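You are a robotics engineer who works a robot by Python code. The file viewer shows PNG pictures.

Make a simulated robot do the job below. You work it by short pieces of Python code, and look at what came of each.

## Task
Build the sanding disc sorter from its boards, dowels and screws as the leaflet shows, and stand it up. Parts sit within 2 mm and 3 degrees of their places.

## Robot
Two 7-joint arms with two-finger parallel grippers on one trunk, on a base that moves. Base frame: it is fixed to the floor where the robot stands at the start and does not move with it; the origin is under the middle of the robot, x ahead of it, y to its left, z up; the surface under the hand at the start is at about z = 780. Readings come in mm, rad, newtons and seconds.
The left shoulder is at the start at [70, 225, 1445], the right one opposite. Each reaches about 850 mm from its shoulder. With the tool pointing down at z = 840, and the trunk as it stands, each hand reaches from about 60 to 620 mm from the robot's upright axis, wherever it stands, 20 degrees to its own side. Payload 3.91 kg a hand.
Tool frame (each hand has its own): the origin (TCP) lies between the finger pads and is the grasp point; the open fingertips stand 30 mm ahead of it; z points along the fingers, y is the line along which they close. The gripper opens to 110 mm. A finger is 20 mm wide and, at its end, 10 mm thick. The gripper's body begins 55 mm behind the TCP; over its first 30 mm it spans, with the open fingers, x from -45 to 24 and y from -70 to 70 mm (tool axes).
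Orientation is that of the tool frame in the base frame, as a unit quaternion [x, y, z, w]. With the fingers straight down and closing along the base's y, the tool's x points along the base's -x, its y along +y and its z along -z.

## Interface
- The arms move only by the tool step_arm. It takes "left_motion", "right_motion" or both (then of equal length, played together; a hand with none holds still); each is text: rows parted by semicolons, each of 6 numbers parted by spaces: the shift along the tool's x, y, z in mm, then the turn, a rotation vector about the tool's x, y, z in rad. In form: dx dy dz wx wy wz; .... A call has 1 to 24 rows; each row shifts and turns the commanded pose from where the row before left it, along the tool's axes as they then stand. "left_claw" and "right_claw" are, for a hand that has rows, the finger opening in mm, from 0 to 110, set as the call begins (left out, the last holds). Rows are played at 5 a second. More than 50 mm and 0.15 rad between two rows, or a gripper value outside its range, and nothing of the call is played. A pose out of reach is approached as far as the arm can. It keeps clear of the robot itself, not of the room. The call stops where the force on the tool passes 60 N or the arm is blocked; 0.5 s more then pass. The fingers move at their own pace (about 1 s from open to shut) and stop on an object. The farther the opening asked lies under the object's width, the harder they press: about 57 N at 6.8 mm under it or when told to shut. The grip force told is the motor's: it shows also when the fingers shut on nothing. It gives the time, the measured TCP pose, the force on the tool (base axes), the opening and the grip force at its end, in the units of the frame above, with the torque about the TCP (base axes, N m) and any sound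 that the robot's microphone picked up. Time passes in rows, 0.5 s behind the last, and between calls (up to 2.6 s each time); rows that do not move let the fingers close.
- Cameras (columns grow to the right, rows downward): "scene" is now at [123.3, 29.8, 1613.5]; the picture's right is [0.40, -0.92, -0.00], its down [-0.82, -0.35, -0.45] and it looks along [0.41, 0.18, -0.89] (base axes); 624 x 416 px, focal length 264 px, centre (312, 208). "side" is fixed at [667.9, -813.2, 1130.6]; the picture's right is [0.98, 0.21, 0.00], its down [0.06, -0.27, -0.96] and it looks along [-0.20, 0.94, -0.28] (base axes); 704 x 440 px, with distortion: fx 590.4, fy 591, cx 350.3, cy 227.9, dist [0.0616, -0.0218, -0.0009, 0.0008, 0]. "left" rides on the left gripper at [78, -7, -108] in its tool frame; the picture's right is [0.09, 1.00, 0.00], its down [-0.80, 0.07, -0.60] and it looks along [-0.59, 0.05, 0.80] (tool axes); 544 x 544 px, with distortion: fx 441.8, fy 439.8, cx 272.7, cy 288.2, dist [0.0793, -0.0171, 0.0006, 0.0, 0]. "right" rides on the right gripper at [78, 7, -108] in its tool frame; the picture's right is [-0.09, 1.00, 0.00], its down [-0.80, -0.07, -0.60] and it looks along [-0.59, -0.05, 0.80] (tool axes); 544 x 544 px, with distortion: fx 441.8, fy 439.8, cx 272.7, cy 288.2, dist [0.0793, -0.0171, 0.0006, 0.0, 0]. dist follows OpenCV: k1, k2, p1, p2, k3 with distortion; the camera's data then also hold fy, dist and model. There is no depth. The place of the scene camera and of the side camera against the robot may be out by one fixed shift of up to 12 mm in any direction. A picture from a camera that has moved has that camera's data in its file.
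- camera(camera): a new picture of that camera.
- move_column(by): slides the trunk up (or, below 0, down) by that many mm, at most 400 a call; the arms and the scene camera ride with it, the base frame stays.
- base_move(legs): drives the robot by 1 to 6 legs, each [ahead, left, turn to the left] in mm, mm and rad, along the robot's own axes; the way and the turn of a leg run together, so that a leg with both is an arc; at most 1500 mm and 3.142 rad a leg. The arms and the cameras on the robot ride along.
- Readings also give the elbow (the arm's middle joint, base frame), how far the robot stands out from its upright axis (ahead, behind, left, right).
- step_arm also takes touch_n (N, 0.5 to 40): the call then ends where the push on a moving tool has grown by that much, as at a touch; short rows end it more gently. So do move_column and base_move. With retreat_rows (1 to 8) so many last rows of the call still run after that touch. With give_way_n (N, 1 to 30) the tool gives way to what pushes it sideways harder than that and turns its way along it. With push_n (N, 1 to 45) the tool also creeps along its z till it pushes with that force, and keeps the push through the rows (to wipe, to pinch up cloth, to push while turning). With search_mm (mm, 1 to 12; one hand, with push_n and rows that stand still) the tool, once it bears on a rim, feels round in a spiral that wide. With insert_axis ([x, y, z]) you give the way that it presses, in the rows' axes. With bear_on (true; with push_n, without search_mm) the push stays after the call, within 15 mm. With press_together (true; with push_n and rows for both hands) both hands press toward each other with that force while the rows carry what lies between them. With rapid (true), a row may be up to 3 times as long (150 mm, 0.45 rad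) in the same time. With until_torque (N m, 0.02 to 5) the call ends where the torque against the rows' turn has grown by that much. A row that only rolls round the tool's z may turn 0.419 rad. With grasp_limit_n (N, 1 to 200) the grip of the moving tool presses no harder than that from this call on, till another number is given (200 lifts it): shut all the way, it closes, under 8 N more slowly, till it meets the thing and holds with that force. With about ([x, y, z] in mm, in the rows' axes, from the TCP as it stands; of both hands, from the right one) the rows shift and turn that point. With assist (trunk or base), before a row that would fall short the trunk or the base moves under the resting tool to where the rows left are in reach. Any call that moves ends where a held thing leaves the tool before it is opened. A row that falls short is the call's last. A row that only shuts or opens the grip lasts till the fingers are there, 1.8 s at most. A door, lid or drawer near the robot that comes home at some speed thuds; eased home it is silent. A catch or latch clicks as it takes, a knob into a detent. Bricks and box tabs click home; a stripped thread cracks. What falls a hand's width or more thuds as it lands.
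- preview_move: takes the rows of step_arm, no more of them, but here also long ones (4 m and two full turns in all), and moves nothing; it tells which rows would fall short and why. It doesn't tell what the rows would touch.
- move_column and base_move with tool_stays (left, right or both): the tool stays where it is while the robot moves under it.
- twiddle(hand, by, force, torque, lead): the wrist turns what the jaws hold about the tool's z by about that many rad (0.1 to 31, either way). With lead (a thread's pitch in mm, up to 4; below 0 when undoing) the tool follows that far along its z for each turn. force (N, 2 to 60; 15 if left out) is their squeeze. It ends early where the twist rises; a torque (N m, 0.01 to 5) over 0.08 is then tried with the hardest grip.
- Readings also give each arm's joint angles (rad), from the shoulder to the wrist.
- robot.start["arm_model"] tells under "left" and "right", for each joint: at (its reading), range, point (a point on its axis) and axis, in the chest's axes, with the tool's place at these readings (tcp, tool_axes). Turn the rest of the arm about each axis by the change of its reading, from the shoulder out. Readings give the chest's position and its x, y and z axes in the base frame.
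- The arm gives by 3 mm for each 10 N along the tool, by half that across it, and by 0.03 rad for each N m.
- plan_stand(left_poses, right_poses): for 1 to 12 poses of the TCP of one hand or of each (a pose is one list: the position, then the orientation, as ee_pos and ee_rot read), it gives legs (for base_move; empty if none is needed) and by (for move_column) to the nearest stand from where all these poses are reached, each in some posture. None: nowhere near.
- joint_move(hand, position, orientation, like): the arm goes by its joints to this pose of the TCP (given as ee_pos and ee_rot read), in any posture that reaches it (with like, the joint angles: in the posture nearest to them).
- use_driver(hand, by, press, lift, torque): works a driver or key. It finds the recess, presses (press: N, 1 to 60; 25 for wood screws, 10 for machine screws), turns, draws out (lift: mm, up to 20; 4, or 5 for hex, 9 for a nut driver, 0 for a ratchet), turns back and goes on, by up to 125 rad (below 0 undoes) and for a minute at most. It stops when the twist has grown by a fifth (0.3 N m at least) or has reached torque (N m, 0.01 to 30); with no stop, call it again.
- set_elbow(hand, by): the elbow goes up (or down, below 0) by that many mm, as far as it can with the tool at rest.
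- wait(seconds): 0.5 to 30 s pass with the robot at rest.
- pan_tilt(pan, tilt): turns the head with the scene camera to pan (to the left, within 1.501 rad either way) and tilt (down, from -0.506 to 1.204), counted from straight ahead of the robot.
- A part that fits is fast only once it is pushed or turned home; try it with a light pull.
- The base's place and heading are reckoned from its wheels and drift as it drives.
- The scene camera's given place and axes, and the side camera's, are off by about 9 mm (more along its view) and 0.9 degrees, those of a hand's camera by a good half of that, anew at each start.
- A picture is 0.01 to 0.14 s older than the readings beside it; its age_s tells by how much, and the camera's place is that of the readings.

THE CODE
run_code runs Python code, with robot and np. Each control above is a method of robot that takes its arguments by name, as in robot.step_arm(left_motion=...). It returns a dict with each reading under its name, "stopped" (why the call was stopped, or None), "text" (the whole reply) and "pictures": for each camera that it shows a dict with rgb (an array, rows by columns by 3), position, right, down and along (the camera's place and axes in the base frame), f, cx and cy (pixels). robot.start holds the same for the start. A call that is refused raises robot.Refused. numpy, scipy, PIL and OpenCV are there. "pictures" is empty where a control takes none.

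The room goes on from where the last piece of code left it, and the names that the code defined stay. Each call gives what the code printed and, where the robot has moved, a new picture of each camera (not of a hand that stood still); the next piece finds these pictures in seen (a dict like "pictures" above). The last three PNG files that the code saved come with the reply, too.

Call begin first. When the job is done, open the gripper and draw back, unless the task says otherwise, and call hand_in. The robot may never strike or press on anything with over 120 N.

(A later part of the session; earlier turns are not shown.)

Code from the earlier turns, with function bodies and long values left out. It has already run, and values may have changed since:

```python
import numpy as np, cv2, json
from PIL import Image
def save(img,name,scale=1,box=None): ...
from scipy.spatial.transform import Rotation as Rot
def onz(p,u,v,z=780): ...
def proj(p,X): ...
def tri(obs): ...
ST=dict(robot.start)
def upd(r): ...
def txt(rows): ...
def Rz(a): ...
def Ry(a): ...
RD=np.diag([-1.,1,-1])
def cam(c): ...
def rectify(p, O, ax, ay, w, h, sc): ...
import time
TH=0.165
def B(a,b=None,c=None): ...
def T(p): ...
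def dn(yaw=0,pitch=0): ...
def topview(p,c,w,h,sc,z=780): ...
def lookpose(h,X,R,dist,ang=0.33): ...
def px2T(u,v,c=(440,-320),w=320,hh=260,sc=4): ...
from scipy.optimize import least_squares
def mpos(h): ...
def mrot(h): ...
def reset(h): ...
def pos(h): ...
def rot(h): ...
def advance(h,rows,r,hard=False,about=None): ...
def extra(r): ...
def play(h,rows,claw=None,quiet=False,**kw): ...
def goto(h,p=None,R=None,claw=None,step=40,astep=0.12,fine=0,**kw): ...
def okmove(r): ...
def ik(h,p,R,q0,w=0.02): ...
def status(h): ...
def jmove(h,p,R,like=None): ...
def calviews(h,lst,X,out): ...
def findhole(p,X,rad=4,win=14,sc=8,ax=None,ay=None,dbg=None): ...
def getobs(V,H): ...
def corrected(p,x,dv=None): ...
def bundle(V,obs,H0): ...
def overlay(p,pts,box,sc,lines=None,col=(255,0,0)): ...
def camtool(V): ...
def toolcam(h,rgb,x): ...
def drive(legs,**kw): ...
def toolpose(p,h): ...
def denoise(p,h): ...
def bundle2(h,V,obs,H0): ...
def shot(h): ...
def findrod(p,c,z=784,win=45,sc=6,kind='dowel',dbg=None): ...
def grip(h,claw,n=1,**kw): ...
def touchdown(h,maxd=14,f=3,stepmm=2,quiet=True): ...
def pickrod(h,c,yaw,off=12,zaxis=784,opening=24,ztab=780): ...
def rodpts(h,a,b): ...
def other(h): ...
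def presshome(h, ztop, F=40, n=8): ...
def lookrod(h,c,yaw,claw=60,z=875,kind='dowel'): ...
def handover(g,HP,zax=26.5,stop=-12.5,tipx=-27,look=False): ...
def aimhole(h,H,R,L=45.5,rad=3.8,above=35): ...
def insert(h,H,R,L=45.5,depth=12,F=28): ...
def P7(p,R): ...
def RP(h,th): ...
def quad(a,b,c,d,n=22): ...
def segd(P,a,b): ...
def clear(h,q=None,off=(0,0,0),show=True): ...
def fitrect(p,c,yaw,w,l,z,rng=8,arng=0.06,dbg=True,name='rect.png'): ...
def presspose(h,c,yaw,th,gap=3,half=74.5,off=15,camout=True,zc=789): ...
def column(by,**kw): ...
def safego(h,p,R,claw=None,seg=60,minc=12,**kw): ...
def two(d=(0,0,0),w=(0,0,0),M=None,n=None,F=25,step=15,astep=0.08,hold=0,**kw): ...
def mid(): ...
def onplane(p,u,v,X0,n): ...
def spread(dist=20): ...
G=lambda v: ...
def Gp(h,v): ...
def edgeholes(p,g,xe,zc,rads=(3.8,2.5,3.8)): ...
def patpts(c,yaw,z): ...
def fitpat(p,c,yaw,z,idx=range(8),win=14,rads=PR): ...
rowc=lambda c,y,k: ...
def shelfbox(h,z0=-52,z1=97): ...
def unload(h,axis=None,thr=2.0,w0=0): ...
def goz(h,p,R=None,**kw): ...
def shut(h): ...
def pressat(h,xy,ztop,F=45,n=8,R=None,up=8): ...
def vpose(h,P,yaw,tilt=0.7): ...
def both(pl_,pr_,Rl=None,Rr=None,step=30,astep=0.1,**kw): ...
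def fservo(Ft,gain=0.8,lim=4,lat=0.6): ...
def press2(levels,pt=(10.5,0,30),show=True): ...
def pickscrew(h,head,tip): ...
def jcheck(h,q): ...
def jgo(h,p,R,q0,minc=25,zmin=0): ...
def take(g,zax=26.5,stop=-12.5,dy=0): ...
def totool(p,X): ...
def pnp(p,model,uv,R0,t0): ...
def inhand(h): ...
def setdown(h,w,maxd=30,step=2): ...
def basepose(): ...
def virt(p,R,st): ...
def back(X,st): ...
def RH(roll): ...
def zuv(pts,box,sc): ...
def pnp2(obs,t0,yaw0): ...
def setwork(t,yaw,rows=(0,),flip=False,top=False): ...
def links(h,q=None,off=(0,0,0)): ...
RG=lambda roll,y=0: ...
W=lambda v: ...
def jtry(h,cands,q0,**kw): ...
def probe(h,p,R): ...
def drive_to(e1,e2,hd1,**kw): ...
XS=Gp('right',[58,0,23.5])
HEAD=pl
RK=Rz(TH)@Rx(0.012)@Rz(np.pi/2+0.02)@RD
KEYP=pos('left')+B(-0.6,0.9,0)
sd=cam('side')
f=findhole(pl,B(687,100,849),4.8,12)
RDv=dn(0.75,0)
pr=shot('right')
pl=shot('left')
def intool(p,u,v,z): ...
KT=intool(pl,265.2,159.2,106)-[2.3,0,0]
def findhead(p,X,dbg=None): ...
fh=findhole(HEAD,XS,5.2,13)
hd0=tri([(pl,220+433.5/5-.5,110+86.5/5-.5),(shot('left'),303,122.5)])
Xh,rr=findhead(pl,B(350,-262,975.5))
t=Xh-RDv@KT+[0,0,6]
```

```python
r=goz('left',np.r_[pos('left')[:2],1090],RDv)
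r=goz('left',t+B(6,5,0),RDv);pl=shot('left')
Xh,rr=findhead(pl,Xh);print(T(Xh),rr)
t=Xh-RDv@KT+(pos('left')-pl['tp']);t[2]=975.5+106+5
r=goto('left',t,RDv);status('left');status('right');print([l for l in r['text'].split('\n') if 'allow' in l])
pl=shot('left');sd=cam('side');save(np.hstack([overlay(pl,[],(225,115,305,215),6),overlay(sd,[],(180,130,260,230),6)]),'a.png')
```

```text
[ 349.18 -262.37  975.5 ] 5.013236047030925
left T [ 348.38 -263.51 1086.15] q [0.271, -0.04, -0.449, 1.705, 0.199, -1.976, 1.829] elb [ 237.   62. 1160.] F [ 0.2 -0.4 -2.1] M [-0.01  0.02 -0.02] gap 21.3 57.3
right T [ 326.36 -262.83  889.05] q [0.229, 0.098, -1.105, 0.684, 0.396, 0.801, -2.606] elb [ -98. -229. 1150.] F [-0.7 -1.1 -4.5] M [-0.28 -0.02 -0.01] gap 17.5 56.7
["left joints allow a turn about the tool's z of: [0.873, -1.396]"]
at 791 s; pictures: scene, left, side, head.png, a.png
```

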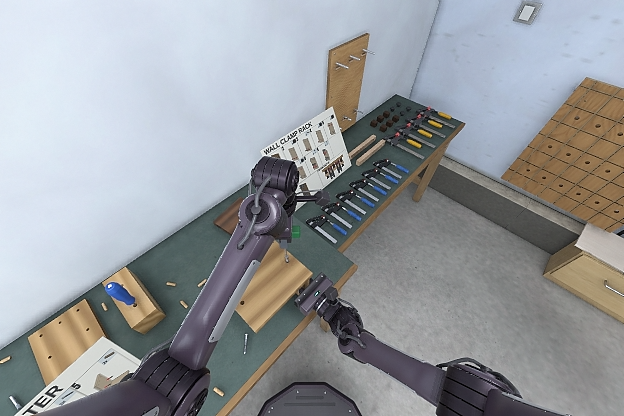

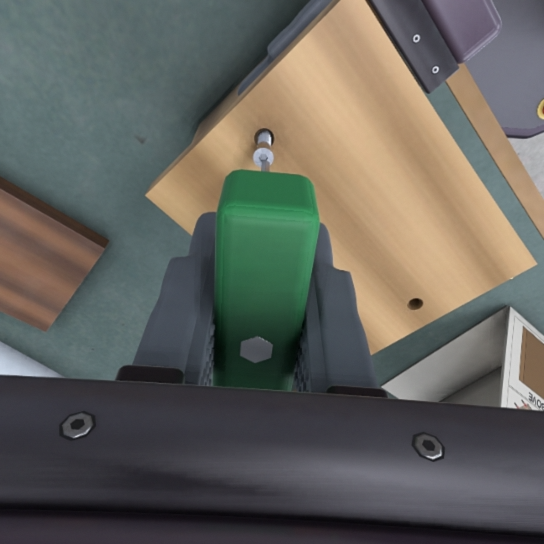

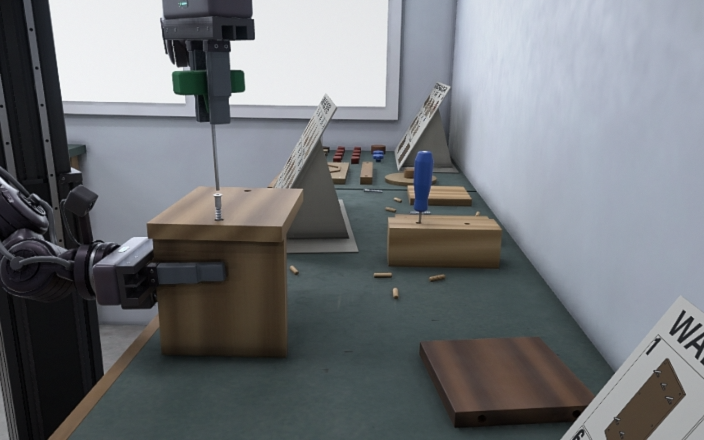

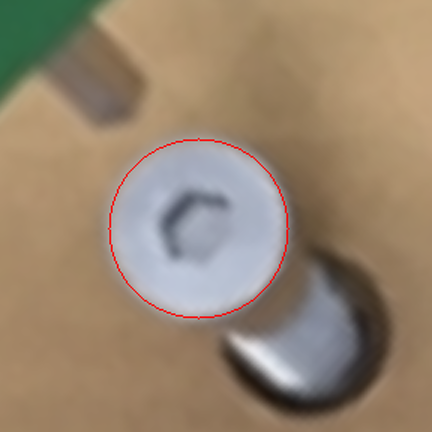

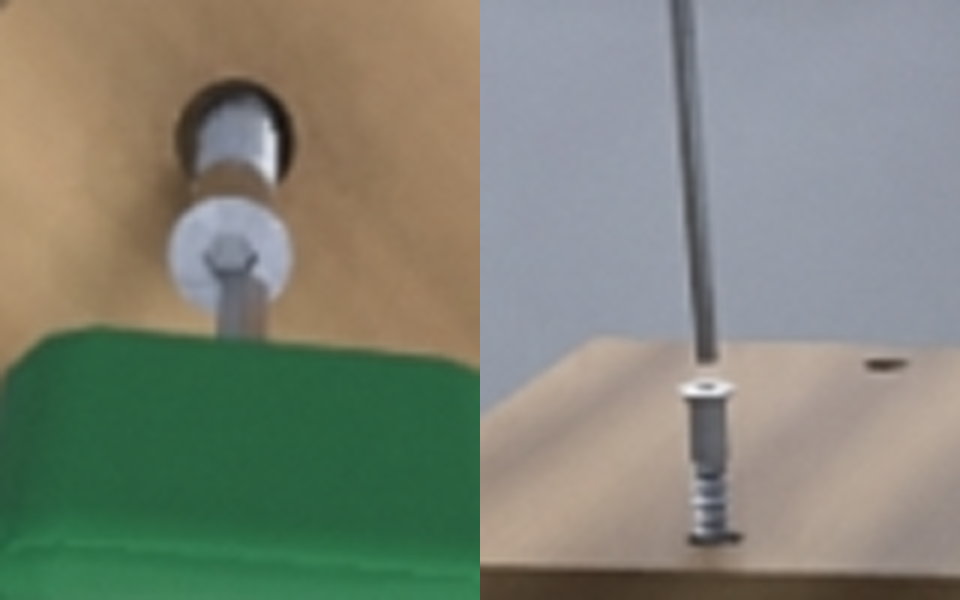

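```python
r=play('left',[[1.1,-1.2,0,0,0,0],[0]*6])
r=play('right',[np.r_[rot('right').T@[0,0,-0.8],0,0,0],np.zeros(6)])
t0_=ST['t']
r=upd(robot.use_driver(hand='left',by=15,press=25,lift=5));reset('left');print(extra(r),r['t']-t0_);status('left');status('right');print(T(mrot('left')[:,2]))
```

```text
['turned: 1.204'] 54.89999999999998
left T [ 349.5  -261.46 1083.6 ] q [0.239, -0.099, -0.356, 1.707, 0.023, -1.969, 1.059] elb [ 223.   55. 1158.] F [-1.3 -0.4  0.1] M [0.   0.   0.02] gap 21.3 56.9
right T [ 325.88 -263.3   888.57] q [0.23, 0.086, -1.1, 0.665, 0.398, 0.819, -2.606] elb [ -96. -223. 1150.] F [ 0.2  0.3 -0.6] M [-0.3  -0.26 -0.05] gap 17.5 56.9
[-0.02 -0.   -1.  ]
at 847 s; pictures: scene, left, side
```

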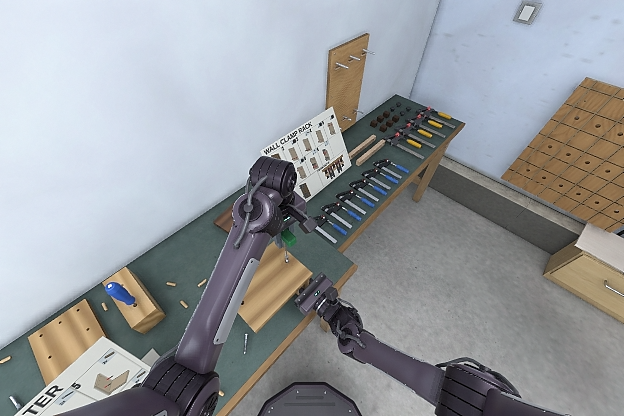

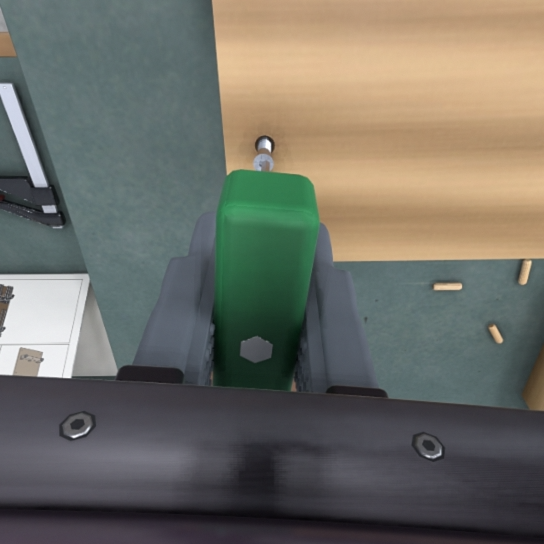

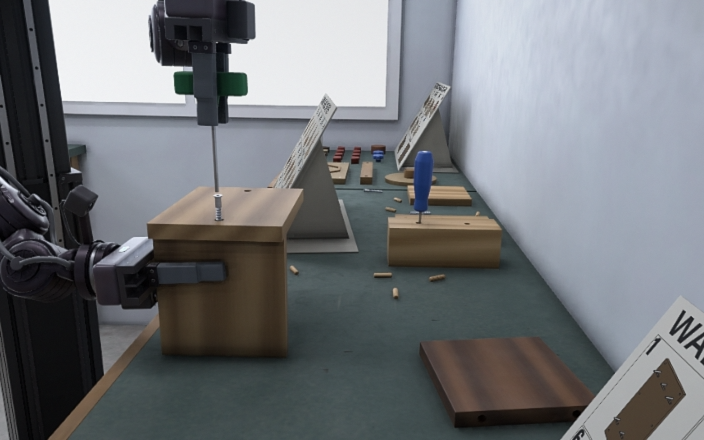

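```python
def yawof(h): x=T(rot(h)[:,0]);return np.arctan2(-x[1],-x[0])
def straighten(h,yaw=None,dz=0):
    tip=Gp(h,KT);R=dn(yawof(h) if yaw is None else yaw,0);return goto(h,tip-R@KT+[0,0,dz],R,astep=0.1)
r=straighten('left',dz=3)
pl=shot('left');print('tip',intool(pl,265.2,159.2,106),T(Gp('left',KT)));sd=cam('side')
save(np.hstack([overlay(pl,[],(225,115,305,215),6),overlay(sd,[],(180,130,260,230),6)]),'a.png')
w0=time.time();t0_=ST['t']
r=upd(robot.use_driver(hand='left',by=30,press=25,lift=5));reset('left');print(extra(r),r['t']-t0_,time.time()-w0);status('left');status('right');print(T(mrot('left')[:,2]))
```

```text
tip [  0.62  -0.23 106.  ] [ 349.28 -262.45  980.84]
['turned: -0.017', 'stopped: the bit has found no recess'] 63.200000000000045 120.72674107551575
left T [ 350.62 -267.52 1081.2 ] q [0.253, -0.14, -0.309, 1.662, -0.101, -1.97, 0.515] elb [ 214.   46. 1158.] F [-0.4 -0.7 -1.4] M [-0.01  0.01 -0.01] gap 21.3 57.0
right T [ 325.88 -263.3   888.57] q [0.23, 0.084, -1.098, 0.66, 0.4, 0.826, -2.606] elb [ -94. -226. 1152.] F [-2.6  0.7  0.2] M [-0.24 -0.38  0.02] gap 17.5 57.4
[-0.02  0.02 -1.  ]
at 911 s; pictures: scene, left, side, a.png
```

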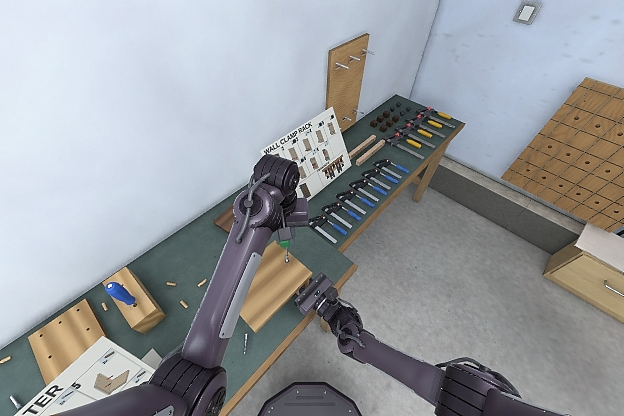

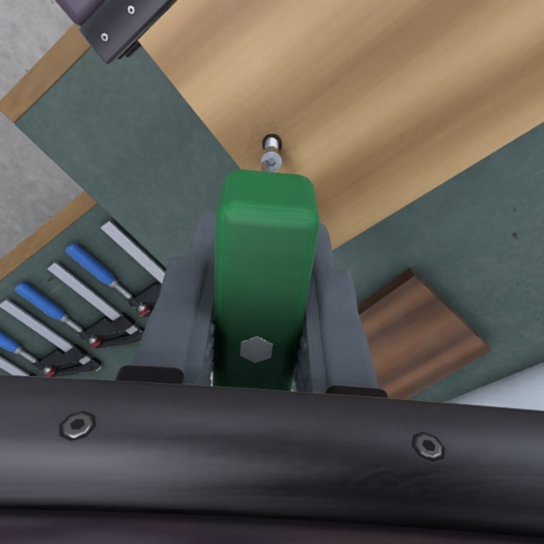

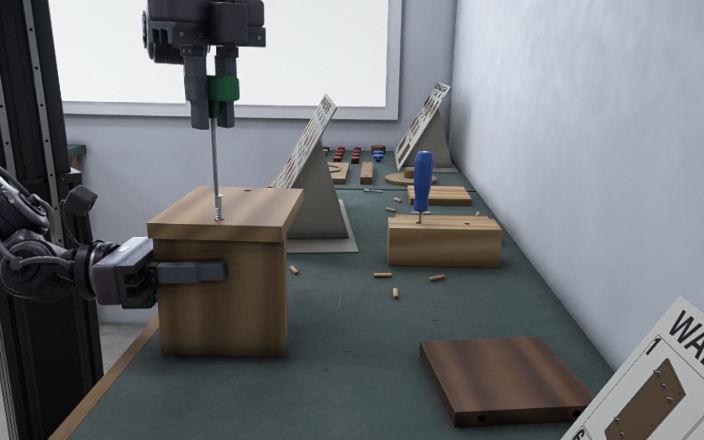

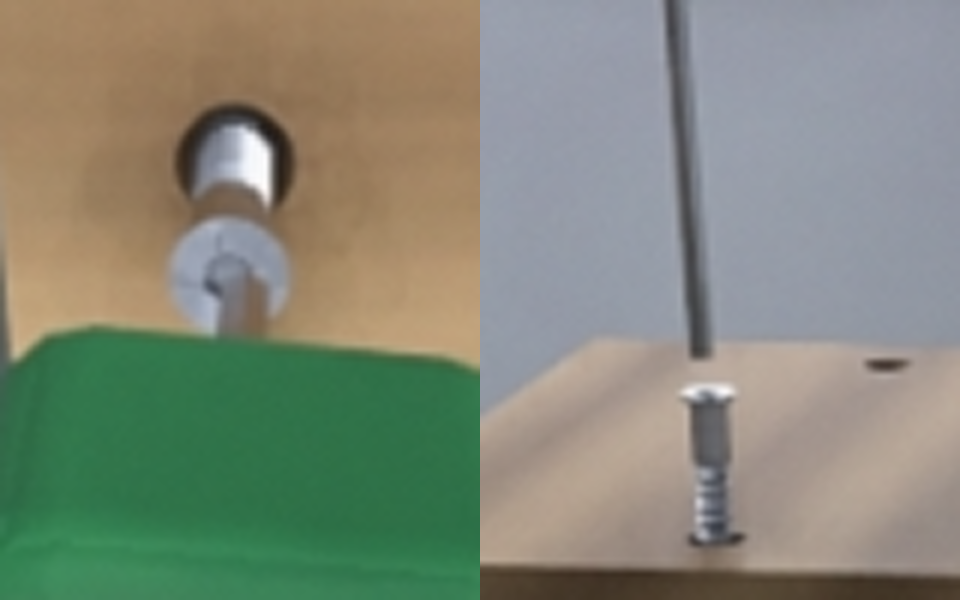

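```python
r=play('left',[[0,0,-5,0,0,0],[0]*6]);reset('left')
def about_rows(h,tip,R1,astep=0.14,dz=0,extra_n=0):
    """rows that turn the tool to R1 while the point KT goes straight to tip"""
    R0=rot(h);t0=Gp(h,KT);rv=Rot.from_matrix(R0.T@R1).as_rotvec();n=int(max(1,np.ceil(np.linalg.norm(rv)/astep),np.ceil(np.linalg.norm(tip-t0)/15)))
    return turn_rows(h,rv,np.array(tip)-t0,n)
def turn_rows(h,rv,dt,n):
    R=rot(h);rows=[];dR=Rot.from_rotvec(np.array(rv)/n).as_matrix()
    for i in range(n):
        rows.append(np.r_[R.T@np.array(dt,float)/n+KT-dR@KT,np.array(rv)/n]);R=R@dR
    return rows
Xh=B(349.5,-262.5,974.8)
r=play('left',about_rows('left',Xh+[0,0,5],dn(0.75,0)));status('left');print([l for l in r['text'].split('\n') if 'allow' in l])
for a in(-1.0,-1.2,-1.4,1.0,1.5,2.0,3.0): print(a,robot.preview_move(left_motion=txt(turn_rows('left',[0,0,a],[0,0,0],10)))['text'][:110])
pl=shot('left');save(overlay(pl,[pl['tp']+pl['tR']@KT],(235,125,295,185),12),'a.png')
```

```text
>> left ["left hand out of reach, approached as far as the arm can: row 1 (row 1: the arm would meet the robot's body; short by 4.0 mm and 0.0 rad)"]
left T [ 347.48 -263.41 1086.5 ] q [0.318, 0.026, -0.562, 1.693, 0.475, -1.991, 1.663] elb [ 259.   61. 1162.] F [ 0.7 -0.2 -0.2] M [-0.02  0.02 -0.01] gap 21.3 56.7
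["left joints allow a turn about the tool's z of: [1.396, -1.396]"]
-1.0 every row is in reach
-1.2 every row is in reach
-1.4 every row is in reach
1.0 every row is in reach
1.5 every row is in reach
2.0 left hand would fall short: row 8, 9, 10 (row 8: the arm would meet the robot's body; short by 0.0 mm and 0.15
3.0 left hand would fall short: row 5, 6, 7, 8, 9, 10 (row 5: the arm would meet the robot's body; short by 0.0 mm
at 914 s; pictures: scene, left, side, a.png
```

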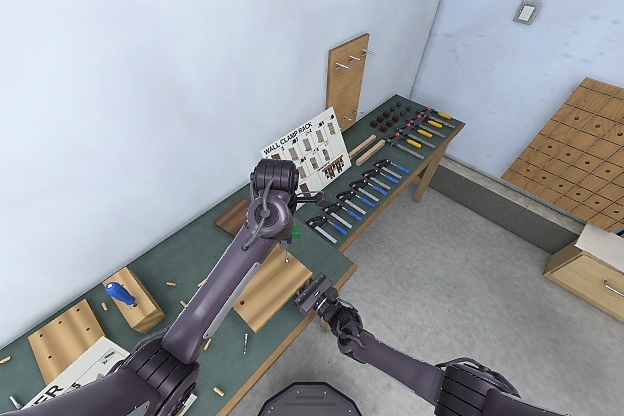

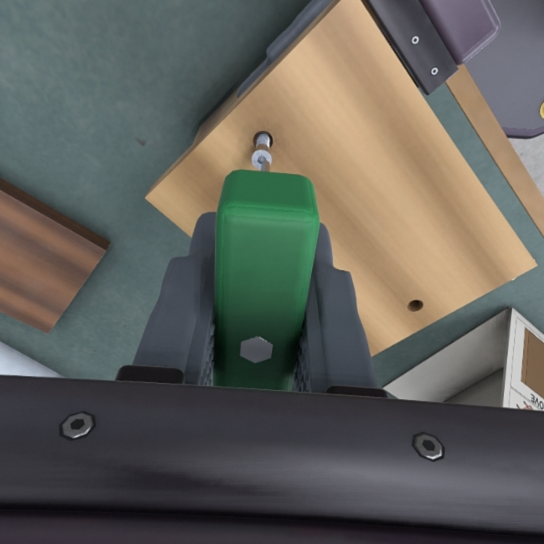

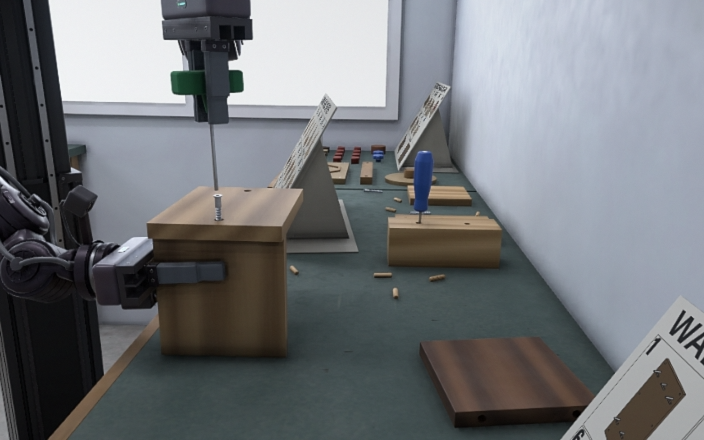

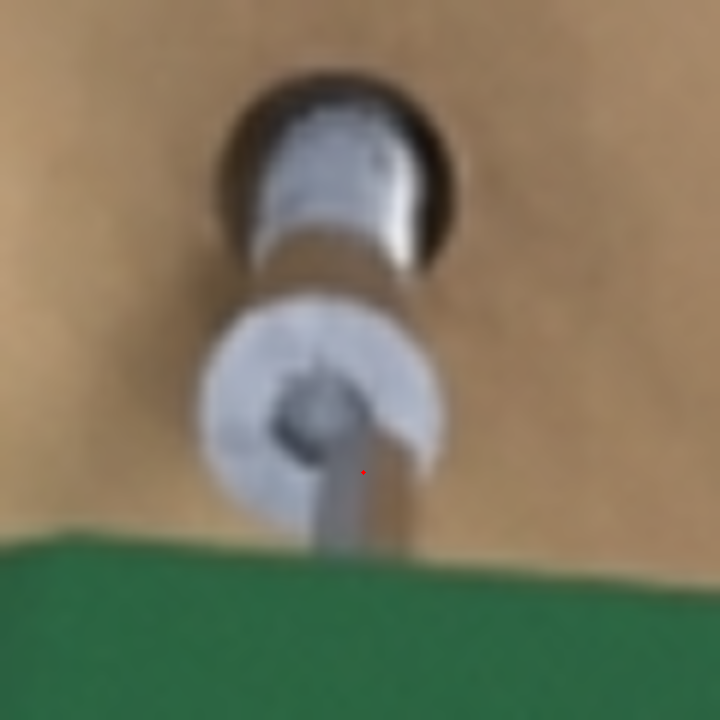

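```python
import inspect
r=upd(robot.wait(seconds=0.5))
status('left');status('right')
print(r['text'])
p=shot('left');save(p['rgb'],'l.png',1.6)
s=cam('scene');save(s['rgb'],'s.png',1.6)
s2=cam('side');save(s2['rgb'],'d.png',1.4)
```

```text
left T [ 347.48 -263.41 1086.5 ] q [0.318, 0.026, -0.562, 1.693, 0.473, -1.991, 1.662] elb [ 259.   61. 1162.] F [-0.1  0.  -1. ] M [-0.    0.04 -0.01] gap 21.3 57.0
right T [ 325.88 -263.3   888.57] q [0.23, 0.082, -1.096, 0.658, 0.4, 0.826, -2.606] elb [ -94. -226. 1152.] F [0.  0.  1.1] M [-0.26 -0.48 -0.06] gap 17.5 56.9
t: 914.2
left_ee_pos: [385.3, -202.7, 1087.0]
left_ee_rot: [-0.441, 0.897, -0.001, -0.001]
left_contact_force: [-0.1, 0.0, -1.0]
left_mean force: [-0.09, 0.13, -1.15]
left_moment: [-0.01, 0.04, -0.01]
left_finger_gap: 21.3
left_finger_force: 57.0
left_joint angles: [0.318, 0.026, -0.562, 1.693, 0.473, -1.991, 1.662]
left_elbow: [245.2, 103.0, 1162.0]
right_ee_pos: [365.2, -206.3, 889.8]
right_ee_rot: [0.686, 0.059, 0.722, -0.062]
right_contact_force: [0.0, 0.0, 1.1]
right_mean force: [-0.44, -0.63, 0.51]
right_moment: [-0.18, -0.52, -0.06]
right_finger_gap: 17.5
right_finger_force: 56.9
right_joint angles: [0.23, 0.082, -1.096, 0.658, 0.4, 0.826, -2.606]
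right_elbow: [-55.9, -238.9, 1152.0]
trunk travel left (down, up): [-937.0, 3.0]
robot x, y, heading: [-32.7, 33.3, -0.65]
stands out: [534.0, 265.0, 290.0, 312.0]
chest position: [-29.1, 33.7, 1442.7]
chest axes: [[0.7959, -0.6054, -0.0031], [0.6054, 0.7959, 0.0002], [0.0023, -0.002, 1.0]]
head pan, tilt: [0.002, 0.902]
at 914 s; pictures: scene, side, l.png, s.png, d.png
```

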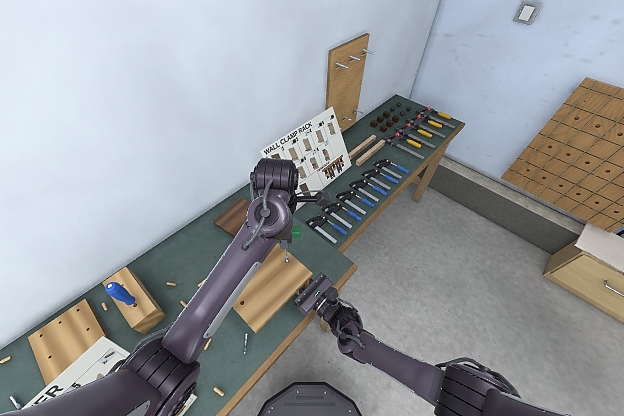

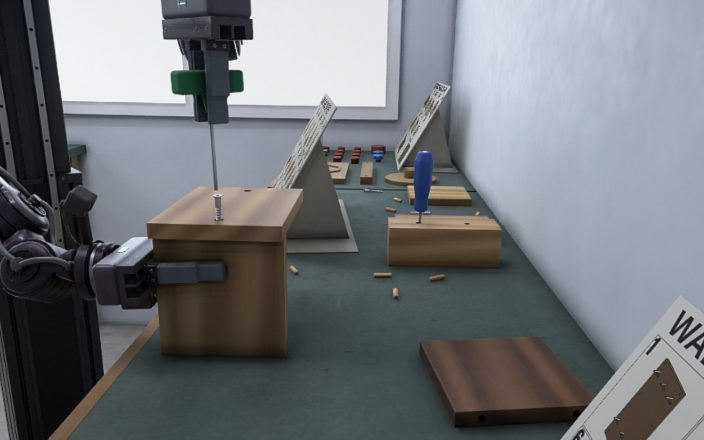

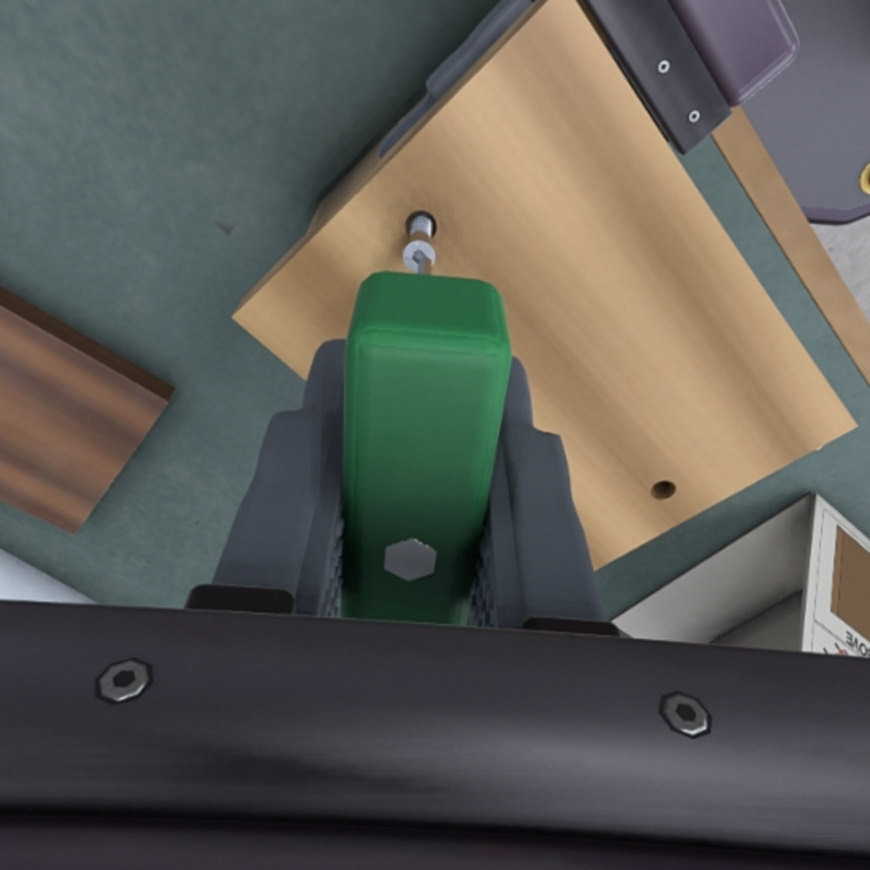

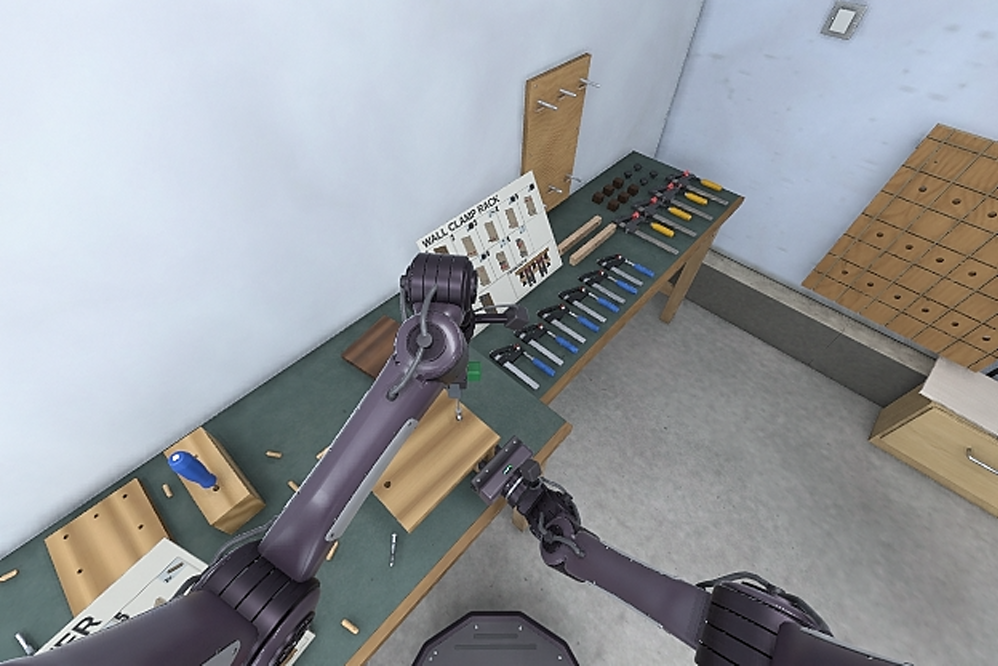

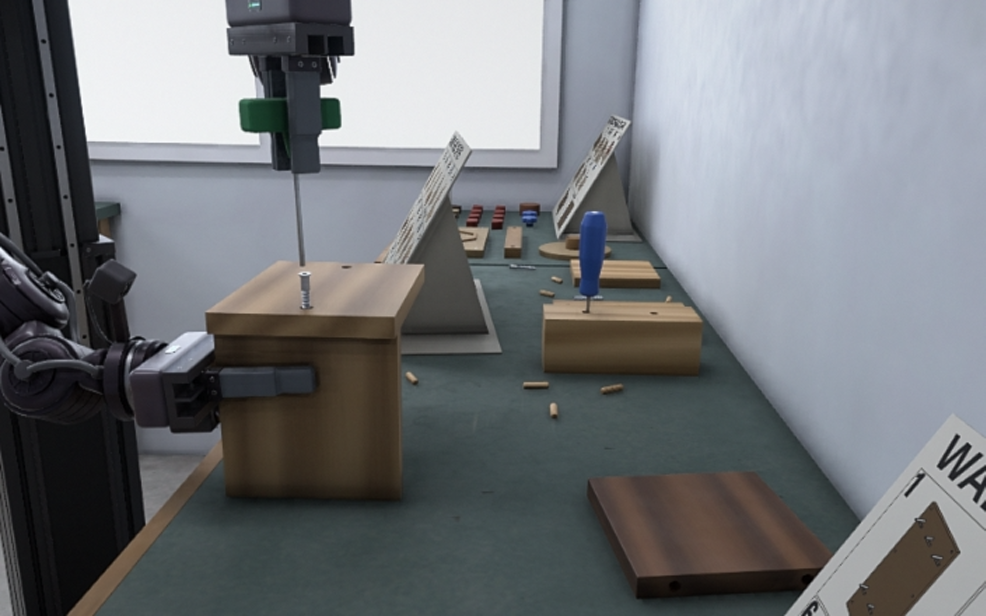

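```python
def zoomhead(p,name='z.png',c=(265,155),hw=28,sc=14,marks=()):
    im=p['rgb'][c[1]-hw:c[1]+hw,c[0]-hw:c[0]+hw]
    im=cv2.resize(np.ascontiguousarray(im),None,fx=sc,fy=sc,interpolation=cv2.INTER_CUBIC)
    for (u,v,col) in marks:
        cv2.drawMarker(im,(int(round((u-c[0]+hw+.5)*sc)),int(round((v-c[1]+hw+.5)*sc))),col,cv2.MARKER_CROSS,14,1)
    Image.fromarray(im).save(name)
tip=p['tp']+p['tR']@KT
uv=proj(p,tip)[0];print(uv,T(tip))
zoomhead(p,marks=[(uv[0],uv[1],(255,0,0))])
save(s2['rgb'],'d.png',12,box=(190,160,245,230))
```

```text
[264.8  163.88] [ 348.43 -261.9   980.73]
at 914 s; pictures: z.png, d.png
```

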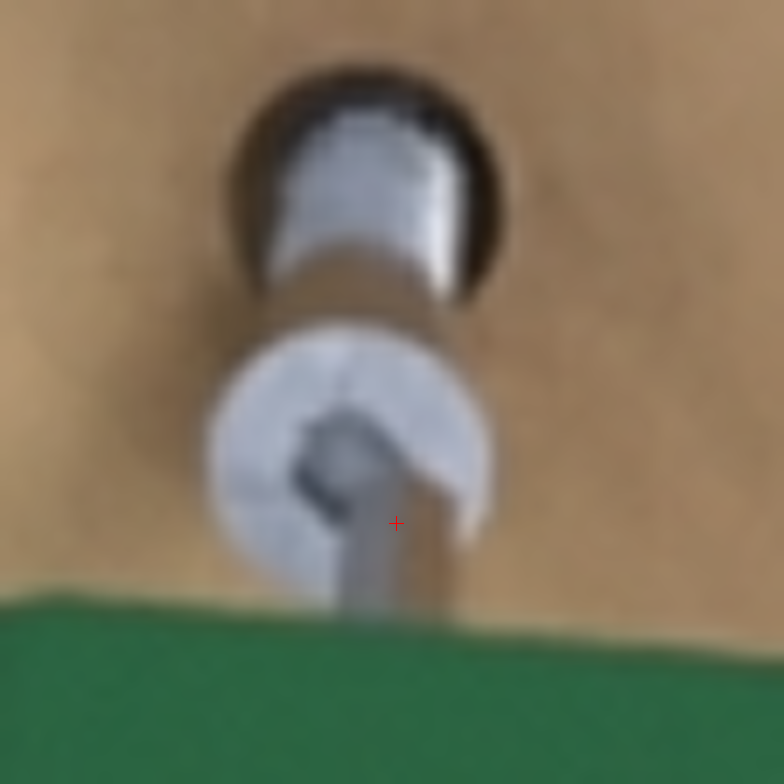

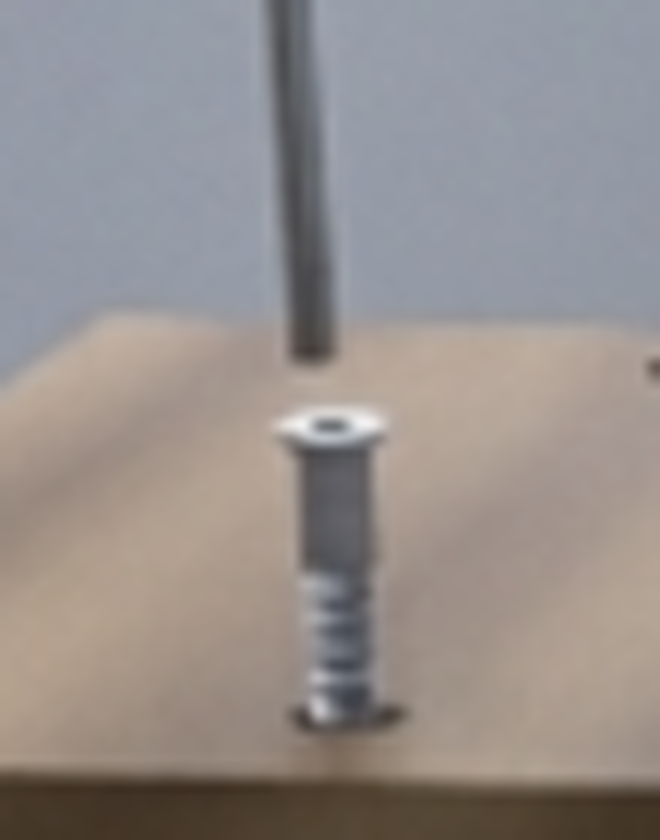

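```python
def headfit(p,X,rad=5.0,dbg='head.png'):
    """centre of the bright head on the level plane through X, seen in the hand's picture"""
    X=np.array(X,float);f=cv2.GaussianBlur(p['rgb'].astype(np.float32),(0,0),0.6)
    g=(f[...,2]-0.55*f[...,0]-0.25*f[...,1])
    from scipy.ndimage import map_coordinates
    ex=p['tR'][:,0].copy();ex[2]=0;ex/=np.linalg.norm(ex);ey=np.cross([0,0,-1.],ex)
    ang=np.radians(np.arange(-125,126,5));D=np.outer(np.cos(ang),ex)+np.outer(np.sin(ang),ey)
    def samp(P):
        uv=proj(p,P.reshape(-1,3));return map_coordinates(g,[uv[:,1],uv[:,0]],order=1,mode='nearest').reshape(P.shape[:-1])
    gr=np.arange(-5,5.01,0.5);C=X+gr[:,None,None]*ex+gr[None,:,None]*ey
    sc=(samp(C[:,:,None,:]+D*(rad-0.9))-samp(C[:,:,None,:]+D*(rad+0.9))).mean(-1)
    i,j=np.unravel_index(sc.argmax(),sc.shape);c=C[i,j]
    for it in range(2):
        rs=np.arange(rad-1.4,rad+1.41,0.05);V=samp(c+D[:,None,:]*rs[None,:,None])
        lo=V[:,-4:].mean(1);hi=V[:,:4].mean(1);mid_=(lo+hi)/2;ok=(hi-lo)>0.5*np.median(hi-lo)
        re=np.array([rs[np.argmax(V[k]<mid_[k])] for k in range(len(ang))])
        A=np.c_[np.cos(ang),np.sin(ang),np.ones(len(ang))][ok]
        s_=least_squares(lambda x:A@x-re[ok],[0,0,rad],loss='cauchy',f_scale=0.1)
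        c=c+s_.x[0]*ex+s_.x[1]*ey
    return c,s_.x[2],np.median(abs(s_.fun)),sc.max()
def tipoff(X,h='left',show=True):
    p=shot(h);c,rr,res,sc=headfit(p,X)
    tip=p['tp']+p['tR']@KT;d=c-tip
    uv=proj(p,[c,tip,np.r_[tip[:2],c[2]]])
    if show: zoomhead(p,marks=[(*uv[0],(0,0,255)),(*uv[1],(255,0,0)),(*uv[2],(255,255,0))])
    print('head',T(c).round(2),'r %.2f res %.2f sc %.0f'%(rr,res,sc),'head-tip (tool)',(p['tR'].T@d).round(2))
    return d,c,p
HEAD=B(349.5,-262.5,974.8)
d,c,p=tipoff(HEAD)
r=play('left',[np.r_[rot('left').T@np.array([d[0],d[1],d[2]+2.5])/2,0,0,0]]*2)
d,c,p=tipoff(c)
status('left')
```

```text
head [ 349.94 -262.8   974.8 ] r 5.04 res 0.03 sc 59 head-tip (tool) [-0.49 -1.7   5.93]
head [ 350.46 -262.99  974.8 ] r 5.00 res 0.01 sc 60 head-tip (tool) [ 1.21 -0.4   2.08]
left T [ 349.14 -263.7  1082.91] q [0.314, 0.023, -0.555, 1.682, 0.473, -1.981, 1.653] elb [ 256.   65. 1160.] F [ 0.   0.1 -0.4] M [0.   0.03 0.01] gap 21.3 57.3
at 915 s; pictures: scene, left, side, z.png
```

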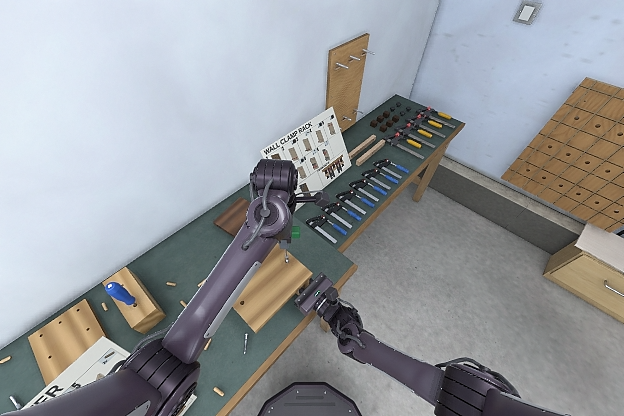

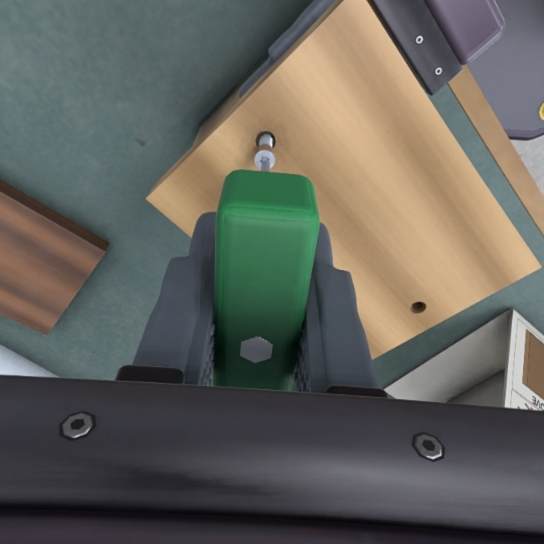

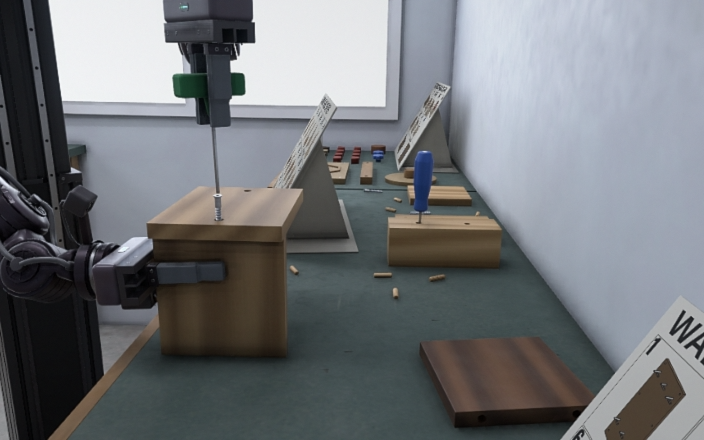

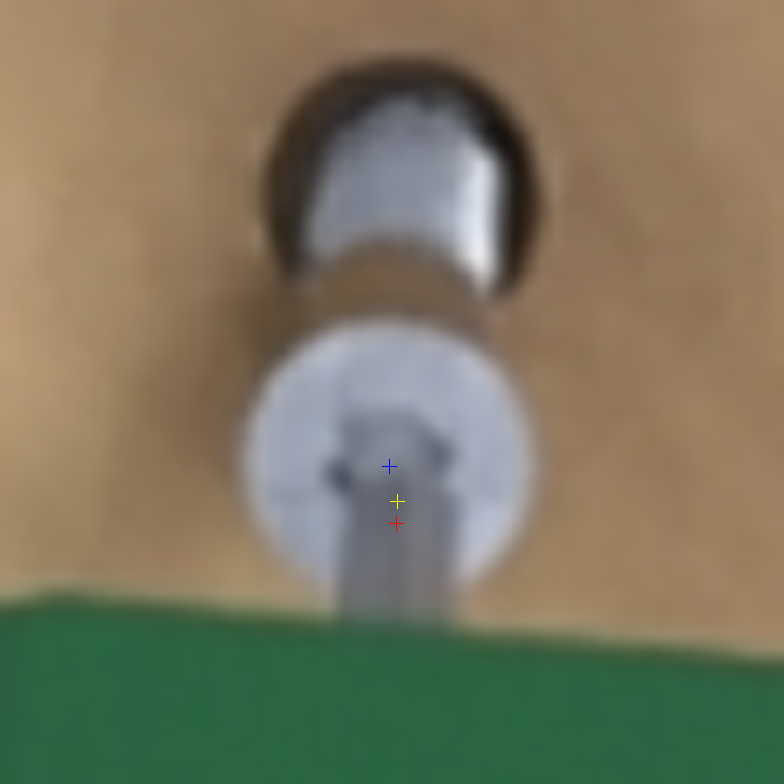

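```python
r=play('left',[np.r_[rot('left').T@np.array([d[0],d[1],0]),0,0,0]])
d,c,p=tipoff(c,show=False)
r=touchdown('left',5,2,0.7);print(r['stopped'],extra(r));status('left')
d,c,p=tipoff(c)
s2=cam('side');save(s2['rgb'],'d.png',12,box=(190,160,245,230))
```

```text
head [ 350.28 -263.03  974.8 ] r 5.00 res 0.02 sc 61 head-tip (tool) [-0.45 -0.23  2.09]
stopped in row 8 (left hand): the force on the tool changed by as much as was asked; the commanded pose now lies on the row's line, as far along as the tool got ["stopped in row 8 (left hand): the force on the tool changed by as much as was asked; the commanded pose now lies on the row's line, as far along as the tool got"]
left T [ 348.76 -264.68 1079.9 ] q [0.314, 0.017, -0.557, 1.672, 0.475, -1.974, 1.655] elb [ 255.   62. 1161.] F [ 0.3 -0.4 -0.9] M [ 0.05 -0.09 -0.06] gap 21.3 57.1
head [ 349.96 -263.35  974.8 ] r 5.00 res 0.05 sc 63 head-tip (tool) [-0.02  0.14 -0.7 ]
at 918 s; pictures: scene, left, side, z.png, d.png
```

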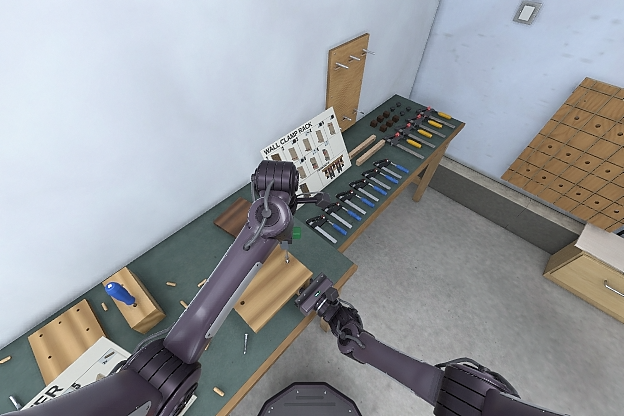

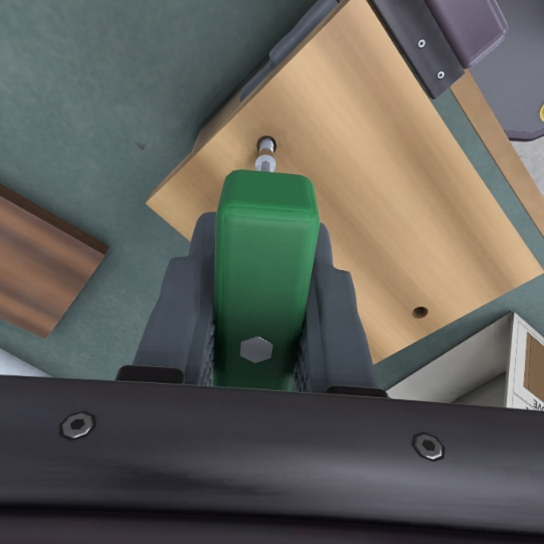

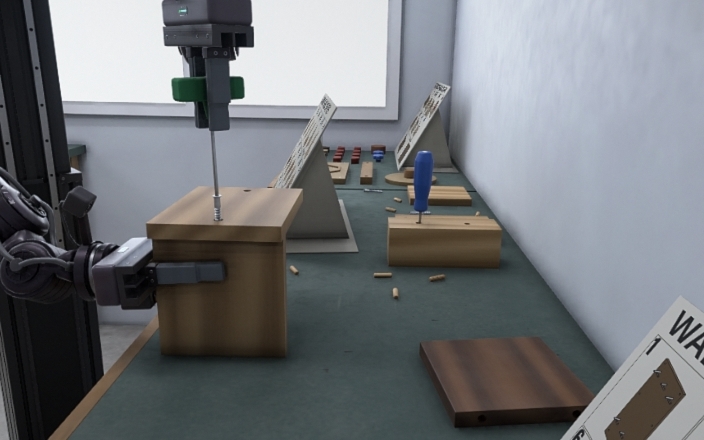

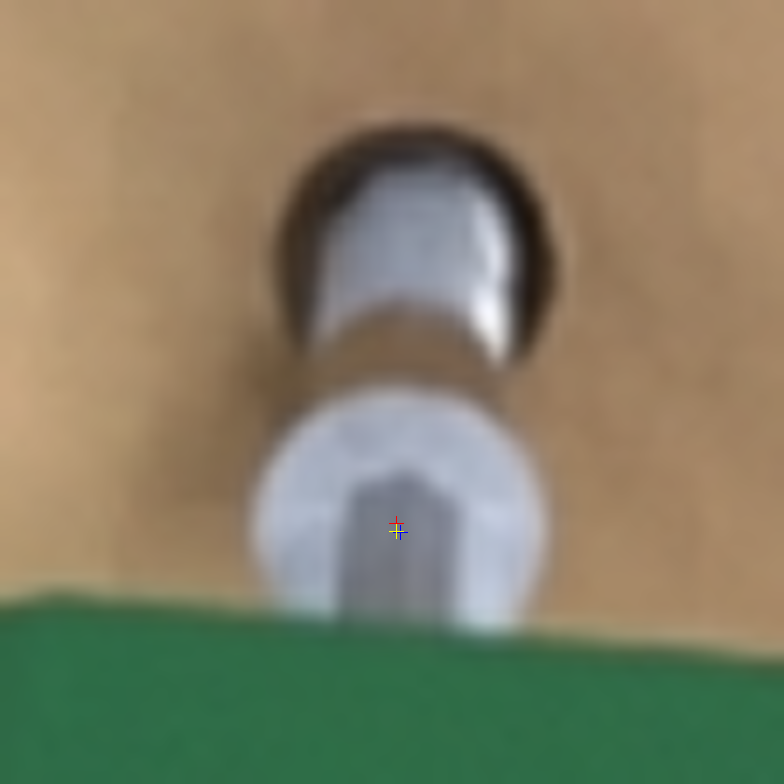

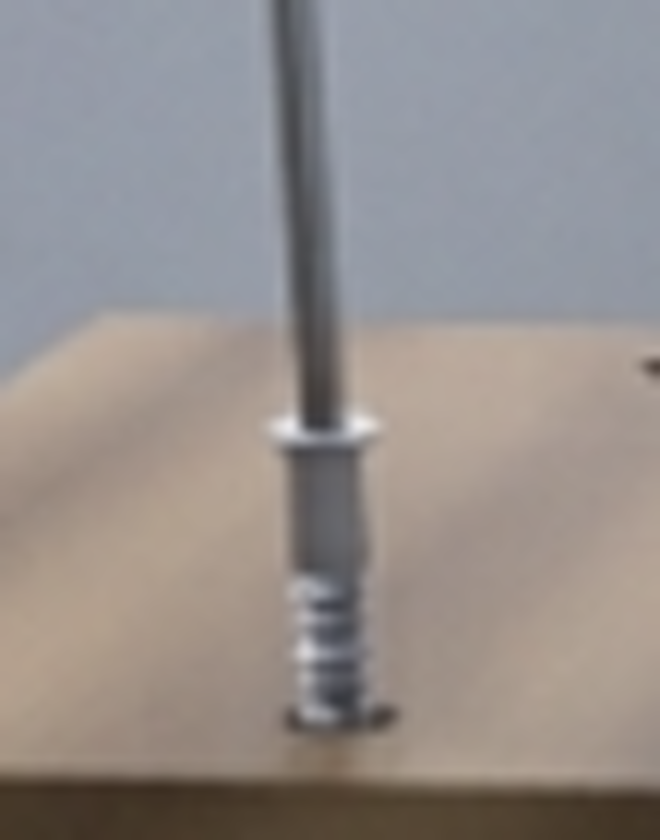

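```python
def tz(h='left'): return (mpos(h)+mrot(h)@KT)[2]
def rep(r,h='left',lab=''):
    R=mrot(h);print(lab,'t %.1f'%r['t'],'tip',T(mpos(h)+R@KT).round(1),'F',(R.T@np.array(r[h+'_contact_force'])).round(1),'M',(R.T@np.array(r[h+'_moment'])).round(2),'j7 %.2f'%r[h+'_joint angles'][6],extra(r))
r=play('left',[[0]*6]*6,push_n=10,quiet=True);rep(r)
r=play('left',turn_rows('left',[0,0,0.3],[0,0,0],5),push_n=10,quiet=True);rep(r)
d,c,p=tipoff(c)
s2=cam('side');save(s2['rgb'],'d.png',12,box=(190,160,245,230))
```

```text
t 919.2 tip [ 350.  -264.9  971.9] F [ 0.2  1.6 -8.7] M [-0.15  0.02  0.19] j7 1.65 []
 t 920.6 tip [ 349.7 -263.6  972.4] F [-0.1  1.7 -9.8] M [-0.12  0.03 -0.2 ] j7 1.42 []
head [ 349.71 -263.28  974.8 ] r 4.97 res 0.04 sc 57 head-tip (tool) [ 0.09  0.15 -2.69]
at 921 s; pictures: scene, left, side, z.png, d.png
```

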